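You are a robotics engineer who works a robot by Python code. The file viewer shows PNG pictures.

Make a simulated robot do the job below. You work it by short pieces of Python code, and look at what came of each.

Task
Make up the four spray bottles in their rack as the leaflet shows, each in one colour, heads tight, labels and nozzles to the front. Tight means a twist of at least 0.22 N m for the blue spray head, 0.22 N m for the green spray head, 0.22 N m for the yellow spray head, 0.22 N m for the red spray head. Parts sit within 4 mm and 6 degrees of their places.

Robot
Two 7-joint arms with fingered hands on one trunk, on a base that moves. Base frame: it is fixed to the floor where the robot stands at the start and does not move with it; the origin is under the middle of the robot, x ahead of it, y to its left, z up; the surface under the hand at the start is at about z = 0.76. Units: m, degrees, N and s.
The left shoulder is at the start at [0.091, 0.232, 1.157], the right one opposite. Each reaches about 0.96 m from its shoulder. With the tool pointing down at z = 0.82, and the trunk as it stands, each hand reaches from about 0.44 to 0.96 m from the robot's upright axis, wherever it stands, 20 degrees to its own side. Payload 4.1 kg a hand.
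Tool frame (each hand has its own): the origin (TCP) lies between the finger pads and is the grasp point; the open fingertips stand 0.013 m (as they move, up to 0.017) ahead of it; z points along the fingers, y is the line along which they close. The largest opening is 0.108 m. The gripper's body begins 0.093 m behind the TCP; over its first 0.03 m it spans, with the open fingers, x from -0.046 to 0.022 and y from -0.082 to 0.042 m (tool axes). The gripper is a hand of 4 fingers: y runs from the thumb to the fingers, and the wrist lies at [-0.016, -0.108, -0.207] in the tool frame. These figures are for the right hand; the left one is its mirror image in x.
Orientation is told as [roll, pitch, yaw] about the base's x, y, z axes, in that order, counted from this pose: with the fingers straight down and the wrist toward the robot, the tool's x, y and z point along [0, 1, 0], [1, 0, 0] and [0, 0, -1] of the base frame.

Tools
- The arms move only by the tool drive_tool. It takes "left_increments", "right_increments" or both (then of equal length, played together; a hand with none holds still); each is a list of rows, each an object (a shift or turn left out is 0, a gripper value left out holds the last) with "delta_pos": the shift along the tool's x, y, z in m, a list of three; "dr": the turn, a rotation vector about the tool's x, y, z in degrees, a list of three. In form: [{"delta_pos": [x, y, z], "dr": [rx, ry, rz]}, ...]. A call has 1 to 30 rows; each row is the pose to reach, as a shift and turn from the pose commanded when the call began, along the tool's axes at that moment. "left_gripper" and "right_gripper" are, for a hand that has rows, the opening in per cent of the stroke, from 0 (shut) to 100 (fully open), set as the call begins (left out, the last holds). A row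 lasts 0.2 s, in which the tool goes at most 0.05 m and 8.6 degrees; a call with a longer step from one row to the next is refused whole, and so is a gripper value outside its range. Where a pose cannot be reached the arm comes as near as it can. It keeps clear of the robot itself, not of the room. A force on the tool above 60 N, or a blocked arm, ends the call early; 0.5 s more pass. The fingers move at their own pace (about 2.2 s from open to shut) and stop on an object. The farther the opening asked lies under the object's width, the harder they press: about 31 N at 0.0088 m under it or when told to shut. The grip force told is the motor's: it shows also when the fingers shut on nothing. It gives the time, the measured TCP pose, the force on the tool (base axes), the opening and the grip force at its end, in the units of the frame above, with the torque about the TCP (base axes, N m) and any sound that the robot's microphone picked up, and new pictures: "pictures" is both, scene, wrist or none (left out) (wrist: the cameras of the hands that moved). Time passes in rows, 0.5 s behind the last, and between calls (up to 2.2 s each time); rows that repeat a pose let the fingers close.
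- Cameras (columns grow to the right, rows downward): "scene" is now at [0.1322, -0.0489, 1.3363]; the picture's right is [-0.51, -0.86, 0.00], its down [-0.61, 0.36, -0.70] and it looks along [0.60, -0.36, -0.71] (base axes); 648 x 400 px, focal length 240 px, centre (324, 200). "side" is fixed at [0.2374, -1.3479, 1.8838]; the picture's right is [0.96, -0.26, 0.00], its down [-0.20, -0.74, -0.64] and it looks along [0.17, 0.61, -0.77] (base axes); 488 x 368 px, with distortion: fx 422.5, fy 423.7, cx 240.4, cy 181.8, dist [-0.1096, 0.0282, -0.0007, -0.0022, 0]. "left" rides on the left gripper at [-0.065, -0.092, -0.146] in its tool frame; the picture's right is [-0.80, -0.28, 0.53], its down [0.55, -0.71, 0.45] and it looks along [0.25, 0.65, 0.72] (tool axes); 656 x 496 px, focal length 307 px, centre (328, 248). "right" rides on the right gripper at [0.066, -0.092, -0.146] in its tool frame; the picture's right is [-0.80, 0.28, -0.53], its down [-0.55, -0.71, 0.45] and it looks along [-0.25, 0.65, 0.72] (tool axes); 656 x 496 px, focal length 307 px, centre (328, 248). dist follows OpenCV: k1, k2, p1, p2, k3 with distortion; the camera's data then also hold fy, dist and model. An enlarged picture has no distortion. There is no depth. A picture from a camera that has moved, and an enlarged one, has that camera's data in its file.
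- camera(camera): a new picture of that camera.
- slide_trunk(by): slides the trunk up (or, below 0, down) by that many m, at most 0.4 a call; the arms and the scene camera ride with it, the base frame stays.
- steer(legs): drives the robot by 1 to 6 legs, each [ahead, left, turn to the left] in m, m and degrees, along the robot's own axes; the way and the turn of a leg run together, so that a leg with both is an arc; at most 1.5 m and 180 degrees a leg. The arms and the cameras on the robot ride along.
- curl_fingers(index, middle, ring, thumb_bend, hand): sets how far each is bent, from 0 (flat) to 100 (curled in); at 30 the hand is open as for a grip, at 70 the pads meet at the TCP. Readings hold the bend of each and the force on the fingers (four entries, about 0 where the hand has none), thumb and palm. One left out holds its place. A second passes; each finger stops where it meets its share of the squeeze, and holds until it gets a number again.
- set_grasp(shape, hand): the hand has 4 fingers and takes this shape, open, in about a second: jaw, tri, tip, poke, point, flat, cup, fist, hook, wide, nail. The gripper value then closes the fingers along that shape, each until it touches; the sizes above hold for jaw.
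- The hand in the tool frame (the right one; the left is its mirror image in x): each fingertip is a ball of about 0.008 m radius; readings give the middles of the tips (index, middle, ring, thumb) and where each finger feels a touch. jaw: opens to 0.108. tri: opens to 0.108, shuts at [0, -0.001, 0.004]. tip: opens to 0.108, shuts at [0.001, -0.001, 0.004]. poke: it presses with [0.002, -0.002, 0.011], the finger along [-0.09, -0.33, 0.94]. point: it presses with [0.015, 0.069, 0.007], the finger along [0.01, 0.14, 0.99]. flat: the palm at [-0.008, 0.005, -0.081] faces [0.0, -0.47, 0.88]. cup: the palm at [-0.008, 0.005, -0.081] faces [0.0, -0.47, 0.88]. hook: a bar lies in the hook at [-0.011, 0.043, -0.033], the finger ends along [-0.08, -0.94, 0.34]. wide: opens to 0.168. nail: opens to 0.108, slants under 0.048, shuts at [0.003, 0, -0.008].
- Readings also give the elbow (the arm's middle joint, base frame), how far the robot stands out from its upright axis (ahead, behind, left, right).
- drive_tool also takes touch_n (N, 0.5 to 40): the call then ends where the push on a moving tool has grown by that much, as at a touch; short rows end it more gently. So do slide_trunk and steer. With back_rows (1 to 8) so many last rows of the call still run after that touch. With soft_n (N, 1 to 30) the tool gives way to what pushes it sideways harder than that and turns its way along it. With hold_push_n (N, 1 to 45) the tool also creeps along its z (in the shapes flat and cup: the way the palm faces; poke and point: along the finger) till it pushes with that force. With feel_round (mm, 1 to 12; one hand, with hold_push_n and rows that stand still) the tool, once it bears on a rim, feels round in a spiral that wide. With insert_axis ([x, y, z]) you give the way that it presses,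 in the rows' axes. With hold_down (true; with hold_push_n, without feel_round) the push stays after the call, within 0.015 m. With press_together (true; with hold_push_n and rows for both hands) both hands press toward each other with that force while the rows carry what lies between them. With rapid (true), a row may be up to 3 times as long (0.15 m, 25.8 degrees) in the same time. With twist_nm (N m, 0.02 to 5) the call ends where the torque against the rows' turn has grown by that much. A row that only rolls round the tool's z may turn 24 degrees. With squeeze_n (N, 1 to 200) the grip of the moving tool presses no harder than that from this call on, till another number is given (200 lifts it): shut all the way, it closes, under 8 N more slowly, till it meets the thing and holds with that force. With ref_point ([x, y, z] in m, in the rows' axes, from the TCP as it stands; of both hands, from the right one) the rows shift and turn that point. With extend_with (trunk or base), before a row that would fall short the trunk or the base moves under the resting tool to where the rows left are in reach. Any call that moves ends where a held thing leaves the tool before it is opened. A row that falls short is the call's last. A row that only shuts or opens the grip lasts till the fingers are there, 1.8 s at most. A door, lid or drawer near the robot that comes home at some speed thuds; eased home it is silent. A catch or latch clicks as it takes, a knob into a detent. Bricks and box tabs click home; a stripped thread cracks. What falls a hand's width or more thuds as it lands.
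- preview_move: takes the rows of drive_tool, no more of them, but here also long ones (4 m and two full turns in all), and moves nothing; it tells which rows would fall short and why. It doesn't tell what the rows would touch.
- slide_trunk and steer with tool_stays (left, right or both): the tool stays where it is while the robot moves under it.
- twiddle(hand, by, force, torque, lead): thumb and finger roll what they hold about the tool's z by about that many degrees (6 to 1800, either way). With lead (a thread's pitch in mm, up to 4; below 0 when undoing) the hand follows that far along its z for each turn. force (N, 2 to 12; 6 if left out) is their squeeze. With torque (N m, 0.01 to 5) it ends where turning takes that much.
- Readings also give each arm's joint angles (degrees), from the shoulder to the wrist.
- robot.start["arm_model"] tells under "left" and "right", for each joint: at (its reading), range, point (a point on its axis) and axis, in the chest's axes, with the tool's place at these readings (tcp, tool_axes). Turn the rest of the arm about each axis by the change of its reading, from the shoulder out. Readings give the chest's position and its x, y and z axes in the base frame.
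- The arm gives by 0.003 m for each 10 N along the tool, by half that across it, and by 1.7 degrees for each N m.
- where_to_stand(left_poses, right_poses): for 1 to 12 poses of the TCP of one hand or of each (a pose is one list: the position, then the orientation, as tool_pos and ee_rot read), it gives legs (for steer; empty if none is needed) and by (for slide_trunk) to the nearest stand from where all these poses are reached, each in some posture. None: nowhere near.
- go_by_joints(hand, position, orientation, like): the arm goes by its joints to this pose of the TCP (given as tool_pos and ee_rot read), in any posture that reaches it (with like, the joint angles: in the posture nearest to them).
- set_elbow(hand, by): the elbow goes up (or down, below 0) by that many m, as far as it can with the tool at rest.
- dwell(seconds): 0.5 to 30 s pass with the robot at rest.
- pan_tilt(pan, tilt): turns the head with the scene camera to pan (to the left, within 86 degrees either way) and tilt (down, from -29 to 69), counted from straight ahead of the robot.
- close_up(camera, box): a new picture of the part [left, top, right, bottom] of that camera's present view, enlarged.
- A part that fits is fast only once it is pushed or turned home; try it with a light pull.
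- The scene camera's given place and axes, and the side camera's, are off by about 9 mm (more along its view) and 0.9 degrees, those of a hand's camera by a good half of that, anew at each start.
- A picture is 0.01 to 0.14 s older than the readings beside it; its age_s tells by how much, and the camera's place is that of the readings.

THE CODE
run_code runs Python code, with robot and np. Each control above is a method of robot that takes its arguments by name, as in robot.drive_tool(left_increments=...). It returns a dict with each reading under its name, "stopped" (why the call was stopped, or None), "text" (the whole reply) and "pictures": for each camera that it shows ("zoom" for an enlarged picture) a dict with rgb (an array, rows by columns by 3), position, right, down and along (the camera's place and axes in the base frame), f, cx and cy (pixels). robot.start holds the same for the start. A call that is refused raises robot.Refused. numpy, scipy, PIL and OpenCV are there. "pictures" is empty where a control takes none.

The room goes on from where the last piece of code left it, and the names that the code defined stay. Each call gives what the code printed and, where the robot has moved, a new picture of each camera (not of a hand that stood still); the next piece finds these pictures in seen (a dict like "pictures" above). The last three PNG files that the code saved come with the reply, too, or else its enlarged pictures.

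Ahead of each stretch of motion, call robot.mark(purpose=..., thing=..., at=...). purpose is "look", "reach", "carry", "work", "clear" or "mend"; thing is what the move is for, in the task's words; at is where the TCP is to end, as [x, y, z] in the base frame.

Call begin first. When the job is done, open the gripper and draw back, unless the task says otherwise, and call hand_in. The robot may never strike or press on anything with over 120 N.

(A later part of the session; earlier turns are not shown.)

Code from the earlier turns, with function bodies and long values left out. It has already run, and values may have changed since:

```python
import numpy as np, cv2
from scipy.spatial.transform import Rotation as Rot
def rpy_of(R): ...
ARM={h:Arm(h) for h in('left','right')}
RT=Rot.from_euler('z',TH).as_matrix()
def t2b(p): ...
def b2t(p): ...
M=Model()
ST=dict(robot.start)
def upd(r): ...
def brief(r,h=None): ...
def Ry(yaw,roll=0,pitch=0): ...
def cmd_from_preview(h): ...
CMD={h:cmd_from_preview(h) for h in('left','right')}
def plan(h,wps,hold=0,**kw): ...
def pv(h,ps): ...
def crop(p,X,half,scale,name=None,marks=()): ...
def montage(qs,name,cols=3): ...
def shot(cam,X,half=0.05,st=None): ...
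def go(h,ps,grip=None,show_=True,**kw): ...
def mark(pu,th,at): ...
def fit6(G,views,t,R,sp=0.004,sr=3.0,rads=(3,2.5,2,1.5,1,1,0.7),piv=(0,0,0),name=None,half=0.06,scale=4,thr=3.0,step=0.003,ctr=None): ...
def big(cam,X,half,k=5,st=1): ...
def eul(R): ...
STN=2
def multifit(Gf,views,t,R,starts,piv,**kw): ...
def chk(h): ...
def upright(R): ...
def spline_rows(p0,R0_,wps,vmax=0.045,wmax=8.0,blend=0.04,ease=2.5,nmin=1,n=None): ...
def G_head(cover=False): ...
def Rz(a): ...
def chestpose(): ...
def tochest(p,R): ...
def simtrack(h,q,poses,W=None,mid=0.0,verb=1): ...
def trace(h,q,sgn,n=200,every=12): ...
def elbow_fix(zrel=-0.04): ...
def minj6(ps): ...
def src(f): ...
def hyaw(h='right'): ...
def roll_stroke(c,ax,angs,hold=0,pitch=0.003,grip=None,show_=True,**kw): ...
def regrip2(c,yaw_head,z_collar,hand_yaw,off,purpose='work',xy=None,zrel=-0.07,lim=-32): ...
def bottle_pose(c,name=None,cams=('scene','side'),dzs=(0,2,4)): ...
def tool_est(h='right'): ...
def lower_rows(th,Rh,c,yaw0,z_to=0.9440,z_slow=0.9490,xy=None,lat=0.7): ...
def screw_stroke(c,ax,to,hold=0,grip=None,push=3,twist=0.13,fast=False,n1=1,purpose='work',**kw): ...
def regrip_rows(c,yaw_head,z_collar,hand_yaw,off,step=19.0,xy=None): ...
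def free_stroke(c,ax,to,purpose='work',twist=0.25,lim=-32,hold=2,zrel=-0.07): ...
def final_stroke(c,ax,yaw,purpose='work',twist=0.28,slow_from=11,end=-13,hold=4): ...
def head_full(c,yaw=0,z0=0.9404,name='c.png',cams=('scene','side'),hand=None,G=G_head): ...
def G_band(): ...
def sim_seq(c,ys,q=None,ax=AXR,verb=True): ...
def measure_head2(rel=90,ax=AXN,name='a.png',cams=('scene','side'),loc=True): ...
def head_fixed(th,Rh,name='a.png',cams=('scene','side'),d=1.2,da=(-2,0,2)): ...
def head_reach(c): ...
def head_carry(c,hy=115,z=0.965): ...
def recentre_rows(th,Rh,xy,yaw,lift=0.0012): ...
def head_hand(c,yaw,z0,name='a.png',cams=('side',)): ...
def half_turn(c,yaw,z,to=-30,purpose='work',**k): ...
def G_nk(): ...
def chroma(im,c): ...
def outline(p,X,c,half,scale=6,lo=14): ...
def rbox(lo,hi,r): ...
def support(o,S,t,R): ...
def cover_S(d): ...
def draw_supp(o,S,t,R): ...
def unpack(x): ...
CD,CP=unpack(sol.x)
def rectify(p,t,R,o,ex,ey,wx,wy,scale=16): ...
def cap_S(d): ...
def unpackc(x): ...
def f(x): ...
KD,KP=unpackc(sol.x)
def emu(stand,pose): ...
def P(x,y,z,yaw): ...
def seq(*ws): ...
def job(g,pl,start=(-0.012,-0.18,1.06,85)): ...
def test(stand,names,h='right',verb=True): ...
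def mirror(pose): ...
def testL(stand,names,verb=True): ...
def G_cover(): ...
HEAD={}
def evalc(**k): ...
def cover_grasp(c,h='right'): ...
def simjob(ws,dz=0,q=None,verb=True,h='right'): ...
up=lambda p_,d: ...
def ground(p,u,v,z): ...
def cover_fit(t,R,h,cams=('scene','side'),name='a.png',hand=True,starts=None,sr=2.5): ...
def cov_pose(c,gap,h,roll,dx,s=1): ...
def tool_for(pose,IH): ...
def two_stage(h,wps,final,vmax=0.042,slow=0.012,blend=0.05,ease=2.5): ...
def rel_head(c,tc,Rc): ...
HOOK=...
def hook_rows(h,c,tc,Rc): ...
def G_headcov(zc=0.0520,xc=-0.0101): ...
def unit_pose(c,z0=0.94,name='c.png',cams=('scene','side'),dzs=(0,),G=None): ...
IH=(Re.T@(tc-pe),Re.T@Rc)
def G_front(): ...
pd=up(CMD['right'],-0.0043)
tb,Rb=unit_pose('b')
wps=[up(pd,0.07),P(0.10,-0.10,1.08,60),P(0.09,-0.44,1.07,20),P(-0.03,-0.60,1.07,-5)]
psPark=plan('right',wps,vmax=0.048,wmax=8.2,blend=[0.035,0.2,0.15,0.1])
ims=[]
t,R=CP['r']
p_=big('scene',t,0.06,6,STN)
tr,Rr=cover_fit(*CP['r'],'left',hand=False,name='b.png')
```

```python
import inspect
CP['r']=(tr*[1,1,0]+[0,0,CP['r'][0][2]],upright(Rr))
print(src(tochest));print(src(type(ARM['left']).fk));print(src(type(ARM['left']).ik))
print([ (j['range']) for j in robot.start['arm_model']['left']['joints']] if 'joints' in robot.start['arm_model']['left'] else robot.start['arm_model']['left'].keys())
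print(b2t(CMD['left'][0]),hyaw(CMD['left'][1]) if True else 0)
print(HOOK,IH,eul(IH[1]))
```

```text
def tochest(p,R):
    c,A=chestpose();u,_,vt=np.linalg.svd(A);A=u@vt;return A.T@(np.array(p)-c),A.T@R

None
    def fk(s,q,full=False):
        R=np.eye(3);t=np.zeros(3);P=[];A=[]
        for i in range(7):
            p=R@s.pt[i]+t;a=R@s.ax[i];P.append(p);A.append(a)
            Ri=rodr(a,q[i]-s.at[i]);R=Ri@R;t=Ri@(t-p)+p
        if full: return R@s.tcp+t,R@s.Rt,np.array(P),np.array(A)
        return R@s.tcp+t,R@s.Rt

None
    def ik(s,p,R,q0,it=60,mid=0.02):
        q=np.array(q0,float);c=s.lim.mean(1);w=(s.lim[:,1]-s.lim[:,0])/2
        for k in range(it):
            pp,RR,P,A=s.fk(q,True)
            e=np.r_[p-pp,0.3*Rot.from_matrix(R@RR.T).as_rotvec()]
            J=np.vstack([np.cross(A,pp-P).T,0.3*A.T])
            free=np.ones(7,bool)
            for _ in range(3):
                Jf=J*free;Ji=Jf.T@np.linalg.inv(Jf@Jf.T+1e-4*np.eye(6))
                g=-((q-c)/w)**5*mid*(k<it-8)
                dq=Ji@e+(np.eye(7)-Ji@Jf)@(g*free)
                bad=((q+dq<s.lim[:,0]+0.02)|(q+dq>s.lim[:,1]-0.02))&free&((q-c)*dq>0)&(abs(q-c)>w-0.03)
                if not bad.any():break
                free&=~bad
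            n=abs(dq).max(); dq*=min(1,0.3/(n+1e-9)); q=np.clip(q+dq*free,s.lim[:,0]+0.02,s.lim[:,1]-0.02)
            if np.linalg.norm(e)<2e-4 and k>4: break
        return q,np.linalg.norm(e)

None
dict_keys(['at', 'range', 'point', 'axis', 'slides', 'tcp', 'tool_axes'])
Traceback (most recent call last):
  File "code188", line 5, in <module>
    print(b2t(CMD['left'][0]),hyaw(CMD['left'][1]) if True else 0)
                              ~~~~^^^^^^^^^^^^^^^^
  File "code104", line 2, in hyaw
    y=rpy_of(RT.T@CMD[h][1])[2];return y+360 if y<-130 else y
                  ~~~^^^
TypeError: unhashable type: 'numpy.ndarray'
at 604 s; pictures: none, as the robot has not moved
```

```python
print(b2t(CMD['left'][0]),hyaw('left'));print(np.degrees(ARM['left'].lim).round(0).tolist(),np.degrees(ARM['right'].lim).round(0).tolist())
print(HOOK,IH[0],IH[1].round(3))
aL=ARM['left'];qL=np.radians(ST['left_joint angles'])
def c2t(p):
    c,A=chestpose();return b2t(c+A@p)
def jswing(h,q0,q1,n=10):
    a=ARM[h];c,A=chestpose()
    for u in np.linspace(0,1,n+1):
        p,R,PP,_=a.fk(q0+(q1-q0)*u,True);print(round(u,2),c2t(p).round(3),'wr',c2t(PP[5]).round(3),'el',c2t(PP[3]).round(3),np.round(rpy_of(RT.T@A@R),0))
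gr=cover_grasp('r','left');print(b2t(gr[0]),rpy_of(RT.T@gr[1]))
pre=(t2b([0.085,0.36,0.95]),gr[1])
for seed in ([70,60,-80,90,86,-50,-60],[95,99,-119,93,86,-30,-70],[60,40,-60,90,70,-60,-20]):
    q,e=aL.ik(*tochest(*pre),np.radians(seed),it=80,mid=0.0);print(np.degrees(q).round(0),e,c2t(aL.fk(q,True)[2][3]))
```

```text
[0.06 0.52 1.02] 15.000000000000002
[[-66.0, 170.0], [-23.0, 147.0], [-147.0, 147.0], [2.0, 144.0], [-164.0, 164.0], [-115.0, 115.0], [-172.0, 172.0]] [[-66.0, 170.0], [-23.0, 147.0], [-147.0, 147.0], [2.0, 144.0], [-164.0, 164.0], [-115.0, 115.0], [-172.0, 172.0]]
[(2.5, 3.5, 11, 2), (2.5, 0.5, 11, 2), (2.3, -1.4, 11, 2), (1.4, -1.9, 11, 2), (0.1, -2.0, 11, 2), (-1.0, -2.0, 10.5, 2), (-1.2, -2.4, 8, 2), (-1.2, -3.0, 5, 2), (-1.0, -4, 2, 2), (-0.3, -5.5, 0.3, 1.6), (0.5, -7.5, 0, 0.8), (0.9, -9.5, 0, 0.2), (0.9, -11.5, 0, 0), (0.9, -13.5, 0, 0), (0.9, -15.5, 0, 0), (0.9, -17.5, 0, 0), (0.9, -19, 0, 0)] [-0.005  -0.0021  0.0152] [[-0.997 -0.078  0.022]
 [-0.078  0.997  0.003]
 [-0.022  0.002 -1.   ]]
[0.0842 0.3007 0.7735] [  0.     0.   -99.88]
[ 63.  72. -70.  82. 129. -73. -87.] 6.343714835939731e-07 [-0.2027  0.5107  1.2638]
[  84.   70. -106.   78.  150.  -64. -100.] 1.9052368784586907e-06 [-0.1708  0.48    1.3351]
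[ 49.  68. -47.  83. 117. -82. -80.] 8.11517592500198e-05 [-0.2167  0.5133  1.206 ]
at 604 s; pictures: none, as the robot has not moved
```

```python
pre=(t2b([0.086,0.36,0.93]),gr[1])
q1,e=aL.ik(*tochest(*pre),np.radians([63,72,-70,82,129,-73,-87]),it=80,mid=0.0);print(np.degrees(q1).round(0),e)
jswing('left',qL,q1,12)
IHL=(np.array([0.0037,-0.001,0.0155]),np.diag([-1,1,1])@IH[1]@np.diag([1,-1,1]));print(IHL[1].round(3),np.linalg.det(IHL[1]))
print(gr[1].T@CP['r'][1])
hov=tool_for(cov_pose('r',0.0025,0.006,11,0.002,-1),IHL);print(b2t(hov[0]),rpy_of(RT.T@hov[1]))
ps=spline_rows(*pre,[up(gr,0.06),gr],blend=0.04)+spline_rows(*gr,[up(gr,0.06),(t2b([0.10,0.30,1.06]),gr[1]),P(0.05,-0.1,1.09,-92),up(hov,0.04),hov],blend=0.05)
o=simtrack('left',q1,ps)
for (q,e,el),p_ in list(zip(o,ps))[::2]:print(b2t(p_[0]).round(3),q.round(0),round(e,4),c2t(el).round(2))
```

```text
[ 61.  71. -71.  80. 128. -72. -88.] 2.9536140759944754e-12
0.0 [0.057 0.522 1.022] wr [-0.052  0.509  1.229] el [-0.34   0.556  1.388] [ 0. -0. 15.]
0.08 [0.112 0.449 1.065] wr [-0.028  0.491  1.248] el [-0.324  0.553  1.385] [-23.  -1.  24.]
0.17 [0.167 0.404 1.124] wr [-0.003  0.479  1.266] el [-0.308  0.55   1.38 ] [-44.   3.  33.]
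0.25 [0.218 0.392 1.187] wr [0.02  0.473 1.282] el [-0.293  0.546  1.373] [-64.  12.  43.]
0.33 [0.261 0.412 1.237] wr [0.042 0.473 1.293] el [-0.279  0.542  1.365] [-82.  25.  50.]
0.42 [0.292 0.455 1.26 ] wr [0.062 0.477 1.297] el [-0.265  0.539  1.355] [-98.  40.  56.]
0.5 [0.309 0.509 1.25 ] wr [0.08  0.484 1.294] el [-0.252  0.535  1.344] [-112.   58.   60.]
0.58 [0.308 0.554 1.206] wr [0.095 0.491 1.282] el [-0.24   0.53   1.331] [-128.   78.   60.]
0.67 [0.288 0.577 1.136] wr [0.107 0.497 1.261] el [-0.23   0.526  1.318] [  55.   82. -102.]
0.75 [0.252 0.566 1.056] wr [0.116 0.498 1.234] el [-0.22   0.522  1.303] [  37.   62. -106.]
0.83 [0.202 0.521 0.984] wr [0.121 0.494 1.202] el [-0.212  0.517  1.287] [  25.   41. -105.]
0.92 [0.144 0.447 0.939] wr [0.122 0.482 1.169] el [-0.205  0.512  1.271] [  12.   20. -103.]
1.0 [0.086 0.36  0.93 ] wr [0.121 0.464 1.137] el [-0.199  0.507  1.253] [   0.    0. -100.]
[[ 0.997 -0.078 -0.022]
 [-0.078 -0.997  0.003]
 [-0.022 -0.002 -1.   ]] 1.0000000000000013
[[ 1.      0.0001 -0.    ]
 [ 0.0001 -1.     -0.    ]
 [-0.      0.     -1.    ]]
[-0.0119 -0.1851  1.0315] [ -2.1276  10.7757 -95.3825]
[0.086 0.354 0.921] [ 61.  70. -71.  81. 128. -71. -88.] 0.0 [-0.2   0.51  1.25]
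[0.085 0.315 0.855] [ 58.  64. -73.  80. 125. -64. -87.] 0.0 [-0.18  0.49  1.21]
[0.084 0.301 0.788] [ 54.  58. -74.  74. 123. -61. -91.] 0.0 [-0.17  0.46  1.17]
[0.084 0.301 0.773] [ 53.  56. -74.  71. 123. -61. -93.] 0.0 [-0.17  0.46  1.16]
[0.084 0.301 0.819] [ 56.  61. -74.  78. 123. -61. -88.] 0.0 [-0.17  0.48  1.19]
[0.089 0.3   0.909] [ 62.  67. -72.  85. 125. -65. -82.] 0.0 [-0.18  0.49  1.24]
[0.096 0.3   0.998] [ 68.  71. -70.  88. 128. -71. -77.] 0.0 [-0.19  0.5   1.28]
[0.094 0.255 1.063] [ 75.  72. -69.  94. 129. -71. -67.] 0.0 [-0.18  0.49  1.31]
[0.083 0.166 1.07 ] [ 78.  68. -71. 103. 125. -63. -53.] 0.0 [-0.16  0.47  1.32]
[0.072 0.077 1.077] [ 83.  61. -74. 108. 118. -56. -39.] 0.0 [-0.13  0.44  1.33]
[ 0.061 -0.012  1.083] [ 87.  53. -77. 109. 111. -50. -25.] 0.0 [-0.09  0.39  1.33]
[ 0.043 -0.1    1.087] [ 93.  42. -81. 108. 105. -47. -12.] 0.0 [-0.07  0.32  1.35]
[-0.002 -0.172  1.071] [ 98.  30. -85. 105. 101. -50.  -2.] 0.0 [-0.05  0.23  1.36]
[-0.012 -0.185  1.034] [ 97.  26. -87. 104.  98. -49.   0.] 0.0 [-0.05  0.21  1.34]
at 604 s; pictures: none, as the robot has not moved
```

```python
print(ST['left_fingertips'],ST['right_fingertips']);print([k for k in ST])
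p_=M.fix(robot.camera(camera='scene')['pictures']['scene'],'scene',STN);s_=M.fix(robot.camera(camera='side')['pictures']['side'],'side',STN)
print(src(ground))
def dev(h,q0,q1):
    a=ARM[h];P_=np.array([c2t(a.fk(q0+(q1-q0)*u)[0]) for u in np.linspace(0,1,21)]);d=P_[-1]-P_[0]
    u=np.clip((P_-P_[0])@d/(d@d+1e-9),0,1);return np.linalg.norm(P_-P_[0]-u[:,None]*d,axis=1).max().round(3),P_.min(0).round(2),P_.max(0).round(2)
for x,y,z,yw in ((0.09,0.47,1.02,-100),(0.09,0.47,1.02,-60),(0.09,0.47,1.02,-30),(0.09,0.47,1.02,0),(0.12,0.47,1.08,-60),(0.15,0.47,1.1,-45)):
    for seed in ([63,72,-70,82,129,-73,-87],[95,99,-119,93,110,-40,-30]):
        q,e=aL.ik(*tochest(*P(x,y,z,yw)),np.radians(seed),it=80,mid=0.0);print((x,y,z,yw),np.degrees(q).round(0),round(e,4),dev('left',qL,q))
```

```text
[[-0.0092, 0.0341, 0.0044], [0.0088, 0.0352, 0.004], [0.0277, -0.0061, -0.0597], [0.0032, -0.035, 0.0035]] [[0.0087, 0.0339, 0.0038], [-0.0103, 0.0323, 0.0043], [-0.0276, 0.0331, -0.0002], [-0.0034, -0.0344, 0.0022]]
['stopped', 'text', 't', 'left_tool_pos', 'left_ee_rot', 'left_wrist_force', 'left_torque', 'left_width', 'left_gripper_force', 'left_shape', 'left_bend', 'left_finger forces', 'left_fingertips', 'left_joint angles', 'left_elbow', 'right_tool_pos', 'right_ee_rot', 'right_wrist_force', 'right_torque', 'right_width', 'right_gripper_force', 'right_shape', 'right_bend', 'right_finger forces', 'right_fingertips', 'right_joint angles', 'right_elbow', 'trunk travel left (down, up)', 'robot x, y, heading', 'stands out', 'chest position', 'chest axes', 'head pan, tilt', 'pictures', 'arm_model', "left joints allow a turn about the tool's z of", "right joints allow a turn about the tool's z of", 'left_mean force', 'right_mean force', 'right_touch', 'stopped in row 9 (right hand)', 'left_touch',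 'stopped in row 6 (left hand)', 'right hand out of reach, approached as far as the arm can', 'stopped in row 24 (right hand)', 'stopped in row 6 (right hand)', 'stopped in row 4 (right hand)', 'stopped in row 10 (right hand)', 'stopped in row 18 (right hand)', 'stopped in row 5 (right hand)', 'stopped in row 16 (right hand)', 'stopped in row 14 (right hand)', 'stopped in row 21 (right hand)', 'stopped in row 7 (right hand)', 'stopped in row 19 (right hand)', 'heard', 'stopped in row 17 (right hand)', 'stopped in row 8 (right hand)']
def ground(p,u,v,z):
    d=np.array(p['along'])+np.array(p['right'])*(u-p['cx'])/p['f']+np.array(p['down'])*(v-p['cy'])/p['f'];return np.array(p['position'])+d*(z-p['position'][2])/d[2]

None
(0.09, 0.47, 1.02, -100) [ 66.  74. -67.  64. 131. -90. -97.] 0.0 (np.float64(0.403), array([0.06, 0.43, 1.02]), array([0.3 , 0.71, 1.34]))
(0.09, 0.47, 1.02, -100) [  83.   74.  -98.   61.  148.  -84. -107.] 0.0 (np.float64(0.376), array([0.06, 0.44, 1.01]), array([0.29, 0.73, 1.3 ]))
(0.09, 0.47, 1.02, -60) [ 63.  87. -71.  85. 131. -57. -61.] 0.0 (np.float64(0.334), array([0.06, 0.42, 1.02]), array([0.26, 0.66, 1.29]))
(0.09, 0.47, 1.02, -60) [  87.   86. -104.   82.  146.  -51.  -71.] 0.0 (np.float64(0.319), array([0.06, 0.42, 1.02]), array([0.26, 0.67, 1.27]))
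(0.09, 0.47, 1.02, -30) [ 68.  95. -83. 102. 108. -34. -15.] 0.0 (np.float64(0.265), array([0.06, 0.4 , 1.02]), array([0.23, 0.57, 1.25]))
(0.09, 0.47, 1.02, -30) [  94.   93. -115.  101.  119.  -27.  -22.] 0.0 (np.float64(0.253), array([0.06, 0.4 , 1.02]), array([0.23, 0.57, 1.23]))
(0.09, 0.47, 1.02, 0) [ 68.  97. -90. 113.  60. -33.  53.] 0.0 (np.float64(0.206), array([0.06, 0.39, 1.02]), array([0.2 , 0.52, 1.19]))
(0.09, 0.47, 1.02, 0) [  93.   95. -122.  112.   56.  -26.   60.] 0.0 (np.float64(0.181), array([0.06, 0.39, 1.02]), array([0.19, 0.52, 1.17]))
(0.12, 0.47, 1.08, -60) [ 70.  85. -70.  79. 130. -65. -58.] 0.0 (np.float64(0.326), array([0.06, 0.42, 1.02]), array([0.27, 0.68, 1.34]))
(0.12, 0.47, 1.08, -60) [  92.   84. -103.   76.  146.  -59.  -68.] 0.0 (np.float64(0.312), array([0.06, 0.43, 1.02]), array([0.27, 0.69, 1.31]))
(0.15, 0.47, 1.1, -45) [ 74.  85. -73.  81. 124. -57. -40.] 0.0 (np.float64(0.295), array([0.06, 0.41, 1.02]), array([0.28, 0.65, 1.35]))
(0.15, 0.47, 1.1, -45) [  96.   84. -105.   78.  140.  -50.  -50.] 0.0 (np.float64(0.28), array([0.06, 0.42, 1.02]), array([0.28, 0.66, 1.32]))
at 604 s; pictures: none, as the robot has not moved
```

```python
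tgt=P(0.088,0.45,1.0,-99.9)
q1,e=aL.ik(*tochest(*tgt),np.radians([66,74,-75,70,131,-80,-92]),it=80,mid=0.0);print(np.degrees(q1).round(0))
mark('reach','red cover',gr[0])
try:
    r=upd(robot.go_by_joints(hand='left',position=[float(x) for x in tgt[0]],orientation=[float(x) for x in rpy_of(tgt[1])],like=[float(x) for x in np.degrees(q1)]))
    CMD['left']=cmd_from_preview('left');brief(r,'left');print(r['text'][:300])
except robot.Refused as ex:print('refused',ex)
```

```text
[ 67.  75. -72.  68. 134. -85. -97.]
t=609.6 stopped=None
 left T=[0.0893 0.4497 1.0006] rpy'=[  0.    0.1 -99.7] F=[-0.8, 0.0, 0.7] Tq=[-0.01, 0.0, 0.04] w=0.0538 g=0.0 q=[ 65.  76. -68.  70. 132. -85. -95.]
t: 609.6
left_tool_pos: [0.5955, 0.1402, 1.0006]
left_ee_rot: [0.0, 0.1, -112.2]
left_wrist_force: [-0.8, 0.0, 0.7]
left_torque: [-0.01, 0.0, 0.04]
left_width: 0.0538
left_gripper_force: 0.0
left_shape: tri
left_bend: [50.0, 50.0, 95.0, 51.0]
left_finger forces: [0.0, 0.0, 0.0, 0.0, 0.1, 0.0]
left_f
at 610 s; pictures: scene, left, side
```

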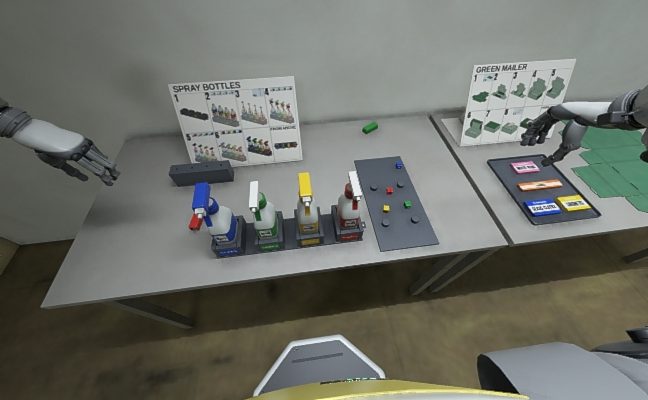

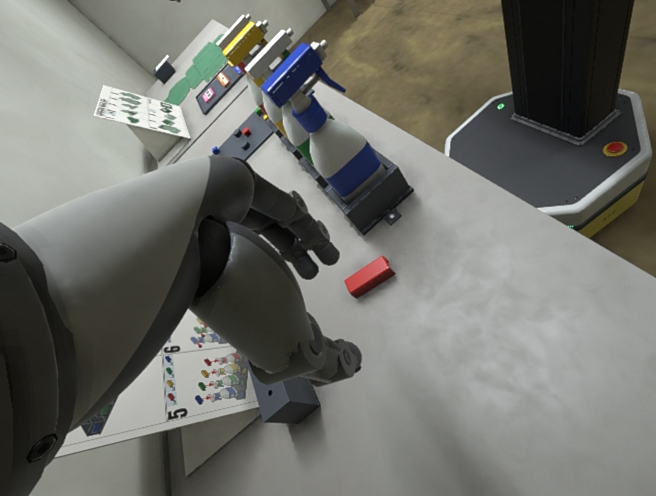

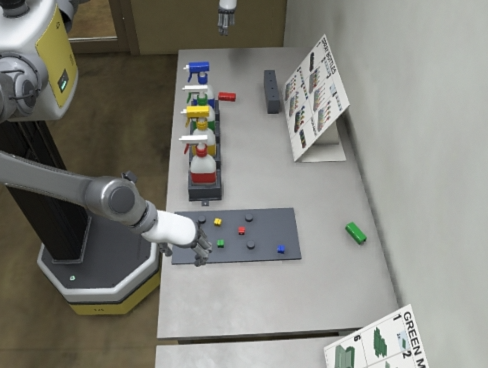

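```python
print(b2t(CMD['left'][0]),rpy_of(RT.T@CMD['left'][1]));chk('left')
t,R=CP['r'];v=shot('left',t+[0,0,0.011],0.05,STN)
t2,R2=multifit(G_cover,[v],t,R,[(dx,dy,0,0,0,0) for dx in(-2,0,2) for dy in(-2,0,2)],piv=(0,0,0.011),sp=(0.004,0.004,0.0002),sr=(0.1,0.1,2),rads=(2.5,2,1.5,1,0.7),name='a.png',half=0.05,scale=6,ctr=(0,0,0.005));print(b2t(t2),eul(R2))
gr=cover_grasp('r','left');gr=(gr[0]+CP['r'][1]@[0.003,0.0015,0],gr[1]);print(b2t(gr[0]))
ps=two_stage('left',[up(gr,0.07)],gr,vmax=0.042,slow=0.014,blend=0.04);pv('left',ps)
for p_ in ps:print(b2t(p_[0]).round(3))
```

```text
[0.088  0.4503 1.0002] [  0.0039  -0.0059 -99.8946]
 cam-cmd [ 0.9 -0.2 -2.1] [0.26 0.   0.15] read-cmd [ 1.3 -0.6  0.4] [ 0.11 -0.01  0.19]
 scores [56, 56, 56, 56, 56, 55, 55, 55, 55]
 fit n [61] med 0.13 shift mm [ 0. -0. -0.] rot [0. 0. 0.] sd [0.2 0.2 0.2] [0.1 0.1 0.3]
[0.0878 0.2999 0.7578] [ 0.    0.01 -9.58]
[0.0874 0.3017 0.7735]
14 rows: every row is in reach
[0.088 0.439 0.988]
[0.088 0.415 0.963]
[0.088 0.387 0.934]
[0.088 0.36  0.905]
[0.088 0.333 0.876]
[0.087 0.313 0.851]
[0.087 0.304 0.829]
[0.087 0.302 0.813]
[0.087 0.302 0.8  ]
[0.087 0.302 0.789]
[0.087 0.302 0.783]
[0.087 0.302 0.778]
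[0.087 0.302 0.776]
[0.087 0.302 0.773]
at 610 s; pictures: scene, side, a.png
```

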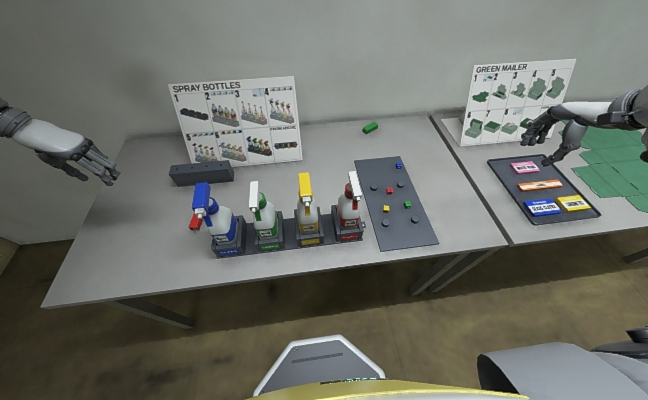

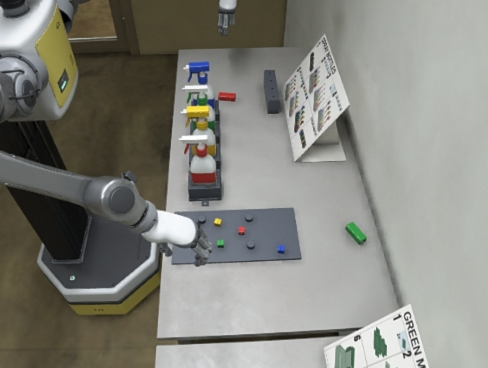

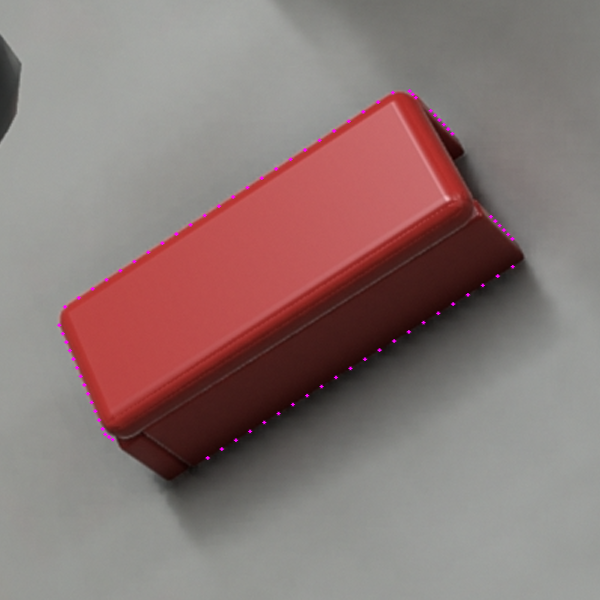

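```python
gr=(t2b([0.0865,0.3007,0.7742]),Ry(-99.7))
ps=two_stage('left',[up(gr,0.07)],gr,vmax=0.042,slow=0.014,blend=0.04)
mark('reach','red cover',gr[0]);r=go('left',ps,grip=46);chk('left')
```

```text
t=612.8 stopped=None
 left T=[0.0856 0.3015 0.7738] rpy'=[  0.    0.2 -99.7] F=[-1.0, -0.9, 0.2] Tq=[0.01, 0.01, 0.01] w=0.05 g=0.0 q=[ 52.  56. -73.  72. 122. -60. -92.]
 left joints allow a turn about the tool's z of: [110.0, -40.0]
 err mm [-0.9  0.8 -0.4] deg [ 0.2  -0.03 -0.01]
 cam-cmd [-0.6  0.3 -2.1] [ 0.34  0.06 -0.06] read-cmd [-0.9  0.8 -0.4] [ 0.2  -0.03 -0.01]
at 613 s; pictures: scene, left, side
```

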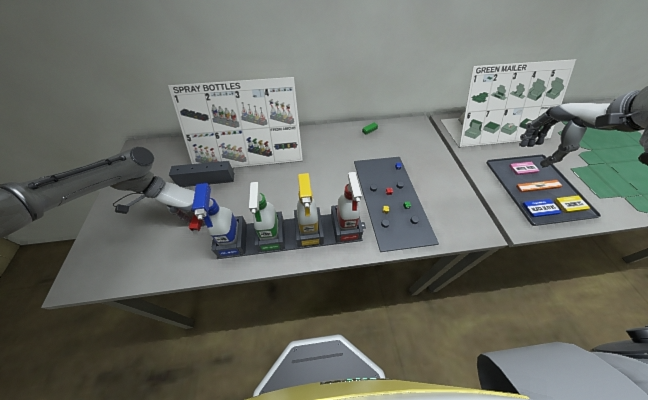

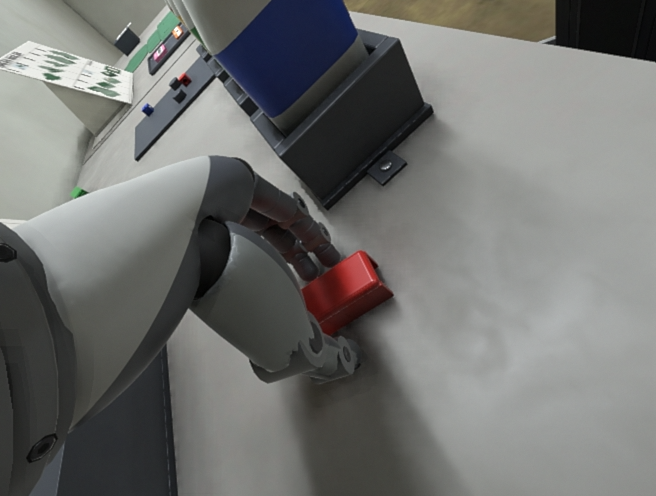

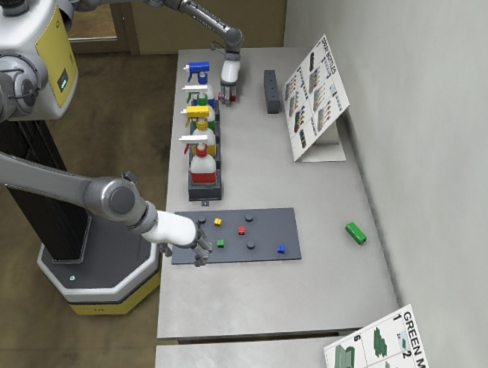

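```python
mark('reach','red cover',gr[0]);r=go('left',[gr]*4,grip=0,squeeze_n=25);print(r['left_fingertips'])
tc,Rc=cover_fit(*CP['r'],'left')
a,Ra=tool_est('left');IHL=(Ra.T@(tc-a),Ra.T@Rc);print(IHL[0],np.degrees(Rot.from_matrix(IHL[1]@np.diag([1,-1,-1])).as_rotvec()))
```

```text
t=615.3 stopped=None
 left T=[0.0855 0.3016 0.7739] rpy'=[  0.    0.1 -99.7] F=[-0.1, 0.0, 0.0] Tq=[-0.01, 0.01, -0.02] w=0.0201 g=25.0 q=[ 52.  56. -73.  72. 122. -60. -92.]
 left_mean force: [-0.14, 0.03, 0.22]
 left_touch: [[-0.0091, 0.013, 0.0034], [0.0096, 0.0117, 0.0041], None, [0.0014, -0.0137, 0.0036]]
 right_mean force: [0.03, 0.24, -0.06]
 left joints allow a turn about the tool's z of: [110.0, -40.0]
 err mm [-1.   0.9 -0.3] deg [ 0.1  -0.02 -0.01]
[[-0.01, 0.0183, 0.004], [0.0101, 0.0167, 0.0042], [0.0278, -0.0065, -0.0705], [0.0011, -0.0198, 0.0035]]
 scores [69, 69, 69, 69, 69, 68, 68, 68, 68, 68, 68, 68, 67, 67, 67, 67, 66, 65, 65, 63, 62]
 fit n [55, 41, 36] med 1.39 shift mm [-0.  -0.3  0.5] rot [ 0.9 -0.3 -0.3] sd [0.1 0.1 0.2] [1.2 0.5 0.3]
cover [0.0875 0.3016 0.7597] [ 1.27  0.81 -9.28]
[ 0.0015 -0.0007  0.0134] [ 1.08   -0.7547 -0.4431]
at 615 s; pictures: scene, left, side, a.png
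```

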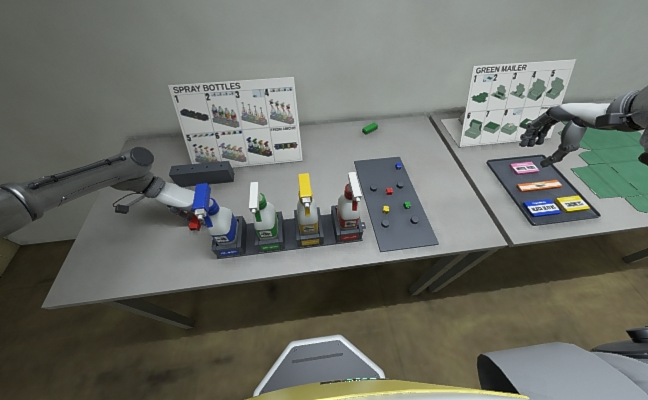

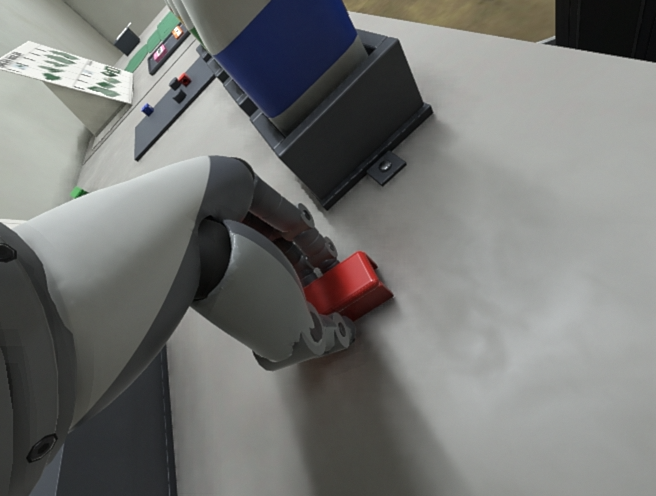

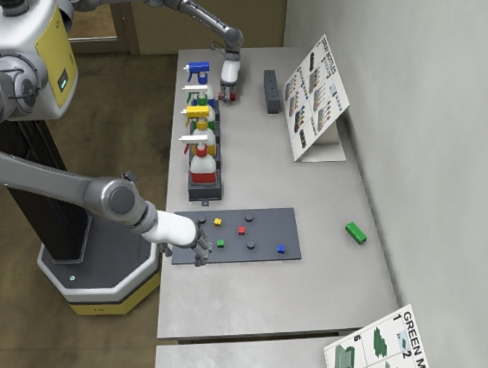

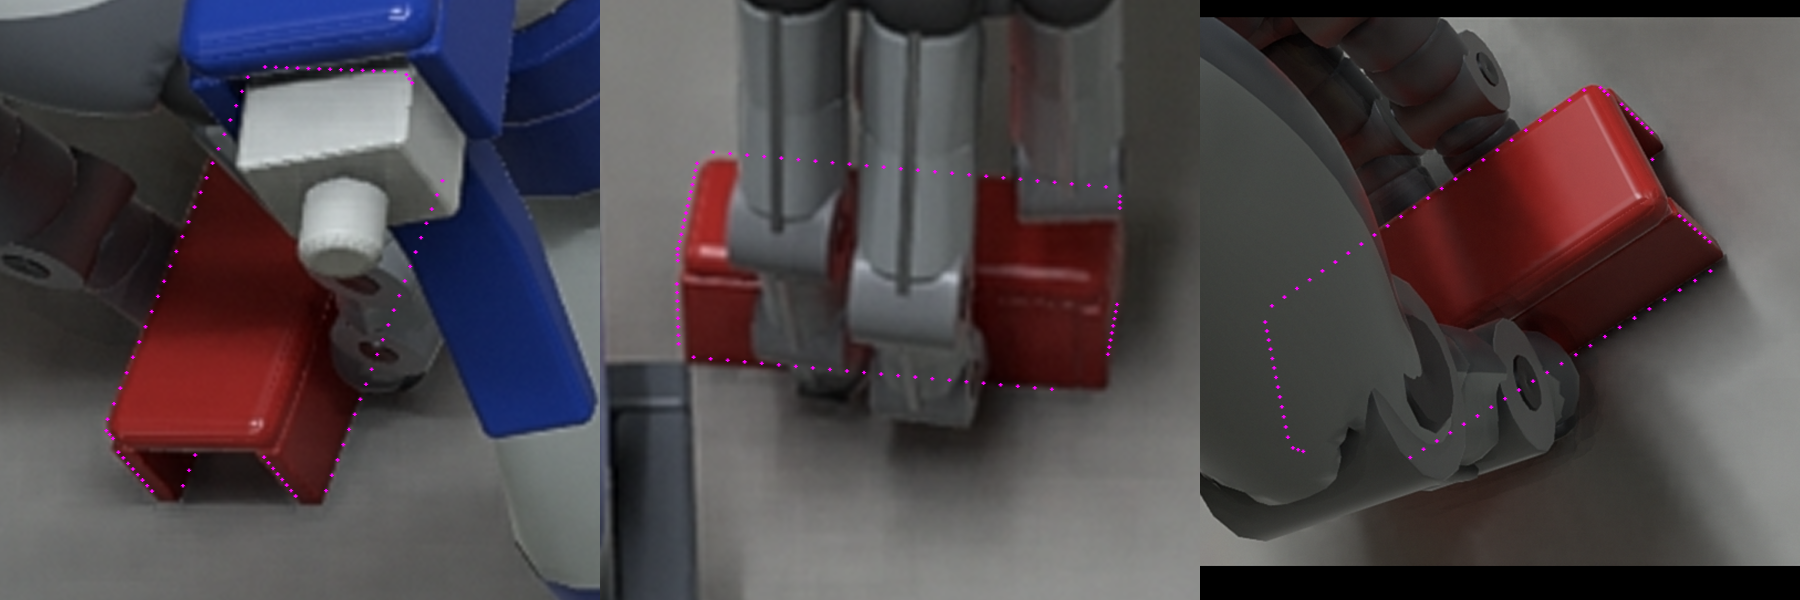

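```python
IHL=(np.array([0.002,-0.0003,0.015]),np.diag([1.,-1,-1]))
hov=tool_for(cov_pose('r',0.0025,0.008,11,0.002,-1),IHL);print(b2t(hov[0]),rpy_of(RT.T@hov[1]))
ps=two_stage('left',[(t2b([0.095,0.305,0.92]),gr[1]),(t2b([0.105,0.29,1.085]),gr[1]),(t2b([0.05,-0.08,1.095]),hov[1]),up(hov,0.045)],hov,vmax=0.046,slow=0.012,blend=[0.05,0.07,0.06,0.03,0.03])
for p_ in ps:print(b2t(p_[0]).round(3))
if pv('left',ps):
    mark('carry','red cover',hov[0]);r=go('left',ps);chk('left')
    a,Ra=tool_est('left');tc,Rc=cover_fit(a+Ra@IHL[0],Ra@IHL[1],'left')
```

```text
[-0.0105 -0.1846  1.033 ] [  0.      11.     -90.8328]
[0.088 0.301 0.792]
[0.09  0.302 0.828]
[0.092 0.304 0.872]
[0.095 0.304 0.917]
[0.098 0.301 0.961]
[0.1   0.297 1.006]
[0.102 0.288 1.049]
[0.1   0.257 1.08 ]
[0.094 0.214 1.087]
[0.087 0.17  1.088]
[0.081 0.125 1.089]
[0.074 0.081 1.091]
[0.067 0.037 1.092]
[ 0.061 -0.007  1.093]
[ 0.053 -0.051  1.094]
[ 0.039 -0.093  1.091]
[ 0.021 -0.13   1.087]
[ 0.005 -0.158  1.082]
[-0.006 -0.178  1.074]
[-0.01  -0.184  1.06 ]
[-0.011 -0.185  1.05 ]
[-0.011 -0.185  1.043]
[-0.011 -0.185  1.038]
[-0.011 -0.185  1.035]
[-0.011 -0.185  1.033]
25 rows: every row is in reach
t=621.6 stopped=None
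 left T=[-0.0115 -0.1857  1.0332] rpy'=[  0.   10.8 -90.8] F=[-0.7, 0.0, 0.7] Tq=[0.0, 0.0, 0.0] w=0.0201 g=25.3 q=[ 94.  28. -86. 108.  88. -50.  11.]
 left_touch: [[-0.0094, 0.0124, 0.0043], [0.0106, 0.0116, 0.0042], None, [0.0005, -0.0145, 0.0034]]
 left joints allow a turn about the tool's z of: [170.0, -160.0]
 err mm [-1.  -1.1  0.2] deg [-0.2   0.    0.02]
 cam-cmd [-1.1 -0.2 -0.2] [-0.14  0.01 -0.  ] read-cmd [-1.  -1.1  0.2] [-0.2   0.    0.02]
 scores [75, 75, 75, 74, 74, 74, 74, 73, 73, 73, 73, 73, 72, 72, 72, 72, 71, 71, 70, 69, 69]
 fit n [62, 46, 22] med 1.01 shift mm [0.1 0.  0. ] rot [ 0.4 -0.2  0.2] sd [0.1 0.1 0.2] [1.  0.4 0.2]
cover [-0.0089 -0.181   1.0188] [13.59 -0.71  0.86]
at 622 s; pictures: scene, left, side, a.png
```

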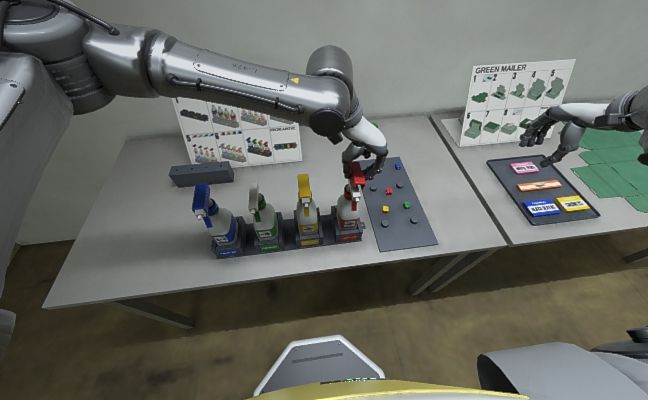

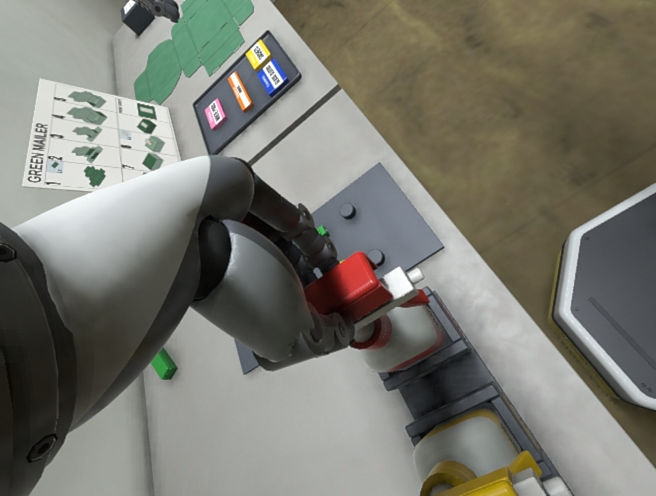

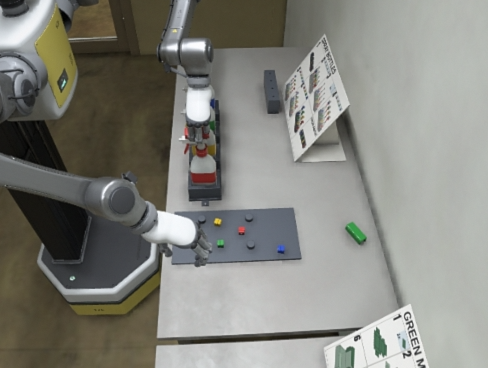

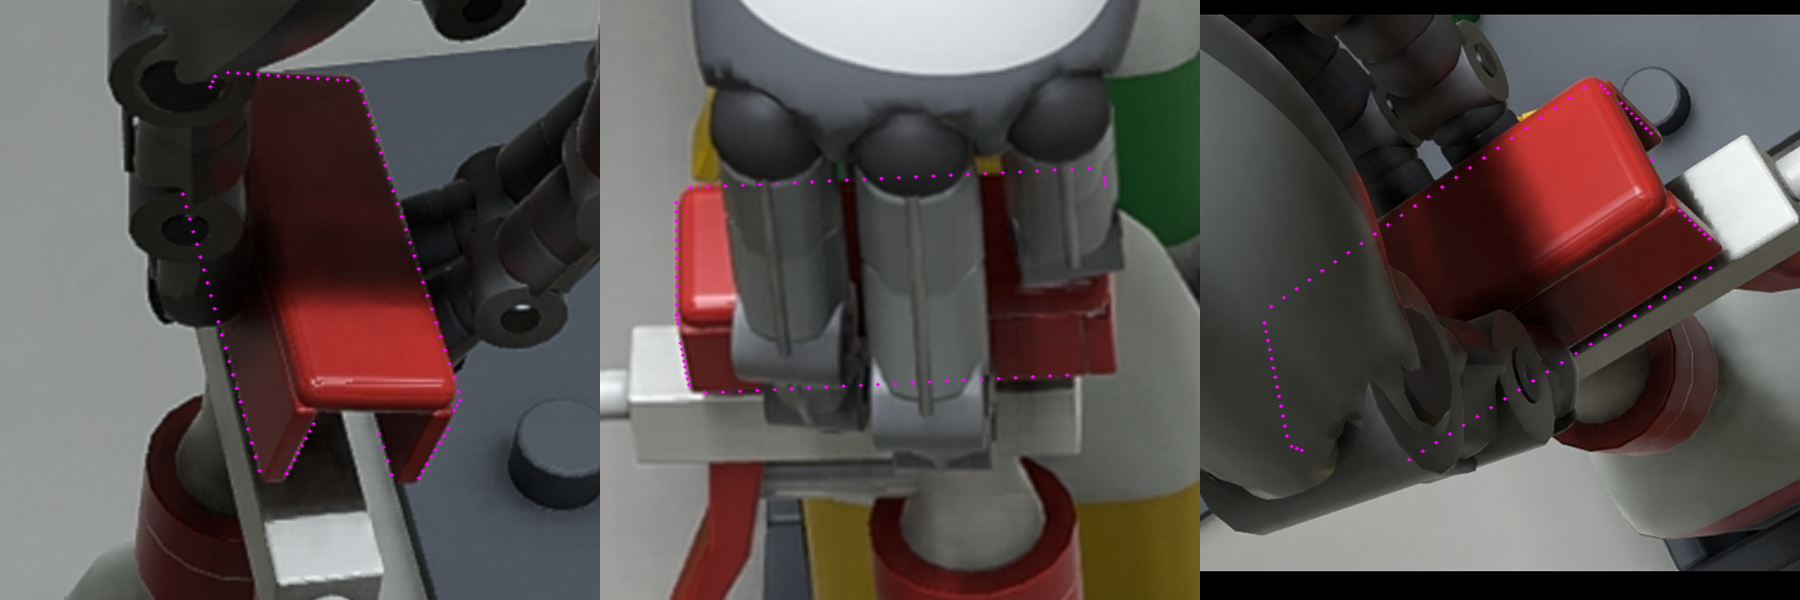

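```python
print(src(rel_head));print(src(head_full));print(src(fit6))
tc,Rc=cover_fit(tc,Rc,'left',hand=False,name='a.png')
th,Rh=unit_pose('r',G=G_head,name='b.png');print(b2t(HEAD['r'][0]),eul(HEAD['r'][1]))
print(rel_head('r',tc,Rc) if True else 0)
```

```text
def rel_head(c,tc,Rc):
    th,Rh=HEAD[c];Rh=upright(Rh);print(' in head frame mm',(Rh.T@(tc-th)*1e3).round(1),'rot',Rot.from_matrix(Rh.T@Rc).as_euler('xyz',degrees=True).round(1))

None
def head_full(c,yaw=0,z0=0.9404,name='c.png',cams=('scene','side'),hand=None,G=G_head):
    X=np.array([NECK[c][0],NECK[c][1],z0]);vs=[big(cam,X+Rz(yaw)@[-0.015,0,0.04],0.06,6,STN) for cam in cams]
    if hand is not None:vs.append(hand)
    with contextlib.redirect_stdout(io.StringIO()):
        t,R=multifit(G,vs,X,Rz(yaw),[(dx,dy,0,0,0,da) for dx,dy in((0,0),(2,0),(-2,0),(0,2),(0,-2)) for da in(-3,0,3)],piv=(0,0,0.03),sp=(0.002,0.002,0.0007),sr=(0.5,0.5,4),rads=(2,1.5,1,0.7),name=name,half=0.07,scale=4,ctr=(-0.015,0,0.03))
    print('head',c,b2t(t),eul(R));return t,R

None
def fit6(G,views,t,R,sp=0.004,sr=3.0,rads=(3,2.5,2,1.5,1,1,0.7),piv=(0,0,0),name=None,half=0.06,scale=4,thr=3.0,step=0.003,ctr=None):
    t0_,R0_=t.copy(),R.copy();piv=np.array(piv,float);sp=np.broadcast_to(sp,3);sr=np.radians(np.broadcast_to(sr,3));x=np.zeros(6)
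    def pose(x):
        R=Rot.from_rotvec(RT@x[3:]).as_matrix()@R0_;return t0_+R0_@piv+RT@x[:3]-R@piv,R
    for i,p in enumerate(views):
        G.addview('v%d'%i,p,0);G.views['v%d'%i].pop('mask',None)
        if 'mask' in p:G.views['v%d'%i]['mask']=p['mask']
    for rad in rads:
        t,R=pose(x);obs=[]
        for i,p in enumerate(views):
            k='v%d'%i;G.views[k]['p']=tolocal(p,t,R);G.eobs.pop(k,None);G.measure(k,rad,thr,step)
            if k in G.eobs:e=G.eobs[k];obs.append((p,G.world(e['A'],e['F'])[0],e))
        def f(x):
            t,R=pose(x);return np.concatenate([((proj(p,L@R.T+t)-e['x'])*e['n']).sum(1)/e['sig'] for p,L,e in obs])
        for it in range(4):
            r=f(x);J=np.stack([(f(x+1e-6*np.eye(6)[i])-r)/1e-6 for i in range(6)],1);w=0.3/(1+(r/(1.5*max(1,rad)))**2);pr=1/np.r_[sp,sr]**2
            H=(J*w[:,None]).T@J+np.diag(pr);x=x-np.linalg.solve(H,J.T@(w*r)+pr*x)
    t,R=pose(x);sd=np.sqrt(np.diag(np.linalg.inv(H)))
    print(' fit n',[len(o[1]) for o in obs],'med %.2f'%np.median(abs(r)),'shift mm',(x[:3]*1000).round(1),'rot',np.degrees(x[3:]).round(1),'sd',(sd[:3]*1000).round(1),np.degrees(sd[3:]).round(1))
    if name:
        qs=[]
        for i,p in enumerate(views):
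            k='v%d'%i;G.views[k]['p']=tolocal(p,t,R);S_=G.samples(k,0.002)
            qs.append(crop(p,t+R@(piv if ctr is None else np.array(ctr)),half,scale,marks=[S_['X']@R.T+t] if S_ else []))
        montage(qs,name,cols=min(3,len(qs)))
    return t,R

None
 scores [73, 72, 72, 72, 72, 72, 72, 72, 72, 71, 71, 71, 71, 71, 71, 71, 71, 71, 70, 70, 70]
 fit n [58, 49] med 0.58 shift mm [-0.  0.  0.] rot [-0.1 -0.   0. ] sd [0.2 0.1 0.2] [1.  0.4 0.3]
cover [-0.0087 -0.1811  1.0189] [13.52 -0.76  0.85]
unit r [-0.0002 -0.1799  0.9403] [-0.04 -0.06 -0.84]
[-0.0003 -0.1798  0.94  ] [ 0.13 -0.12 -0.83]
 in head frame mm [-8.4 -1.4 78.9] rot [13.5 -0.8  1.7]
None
at 622 s; pictures: a.png, b.png
```

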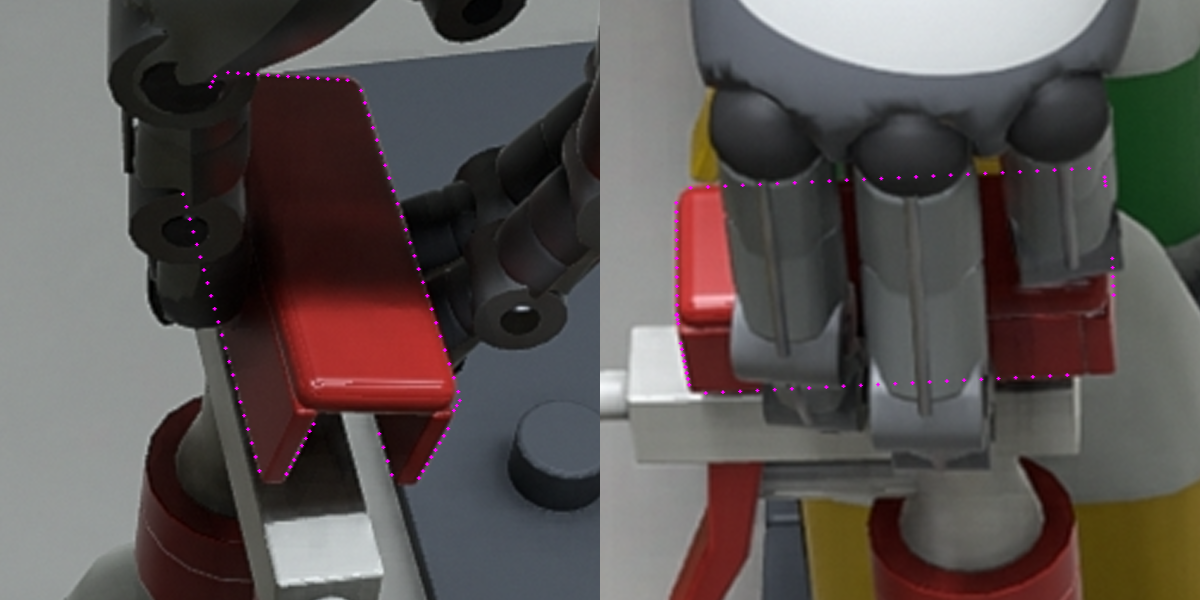

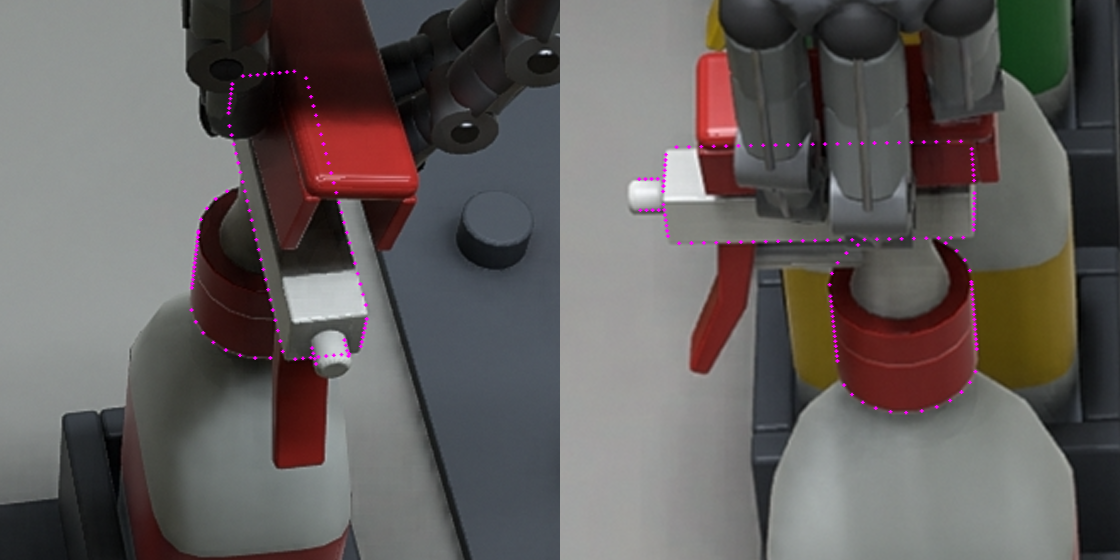

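```python
ps=hook_rows('left','r',tc,Rc)
for p_ in ps[::2]:print(b2t(p_[0]).round(4),np.round(rpy_of(RT.T@p_[1]),1))
mark('carry','red cover',ps[-1][0]);r=go('left',ps,touch_n=5);print(r.get('heard'))
a,Ra=tool_est('left');tc,Rc=cover_fit(*cov_pose('r',0.0009,-0.0158,0,0,-1),'left',hand=False);rel_head('r',tc,Rc)
```

```text
[-0.0101 -0.1843  1.0282] [ -0.7   8.5 -92.6]
[-0.0101 -0.1841  1.0233] [ -0.7   8.5 -92.6]
[-0.0101 -0.1819  1.0227] [ -0.7   8.5 -92.6]
[-0.0101 -0.1798  1.0219] [ -0.6   5.5 -92.6]
[-0.01   -0.1784  1.0194] [ -0.4  -0.5 -92.6]
[-0.0113 -0.1794  1.0156] [ -0.3  -2.5 -92.6]
[-0.0121 -0.1797  1.0116] [ -0.3  -2.5 -92.6]
[-0.0121 -0.1797  1.0076] [ -0.3  -2.5 -92.6]
[-0.0121 -0.1797  1.0041] [ -0.3  -2.5 -92.6]
t=625.7 stopped=stopped in row 17 (left hand): the force on the tool changed by as much as was asked; the commanded pose now lies on the row's line, as far along as the tool got
 left T=[-0.0106 -0.1791  1.0086] rpy'=[ -0.6  -2.2 -92.2] F=[-0.6, -0.1, 1.1] Tq=[0.01, -0.04, 0.05] w=0.0203 g=24.8 q=[ 86.  33. -86. 113.  81. -38.   8.]
 left_touch: [[-0.0085, 0.012, 0.0036], [0.0092, 0.0121, 0.0034], None, [0.0001, -0.0144, 0.003]]
 left joints allow a turn about the tool's z of: [180.0, -150.0]
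 heard: snap
 stopped in row 17 (left hand): the force on the tool changed by as much as was asked; the commanded pose now lies on the row's line, as far along as the tool got
 err mm [1.5 0.6 4.5] deg [0.35 0.24 0.41]
snap
 scores [77, 76, 76, 76, 75, 75, 75, 75, 75, 75, 75, 75, 75, 75, 62, 60, 60, 60, 58, 54, 50]
 fit n [59, 47] med 0.48 shift mm [-0.  0.  0.] rot [ 0. -0. -0.] sd [0.2 0.1 0.2] [0.8 0.5 0.3]
cover [-0.0095 -0.1783  0.9928] [ 0.43 -0.73 -2.52]
 in head frame mm [-9.2  1.3 52.8] rot [ 0.4 -0.7 -1.7]
at 626 s; pictures: scene, left, side, a.png
```

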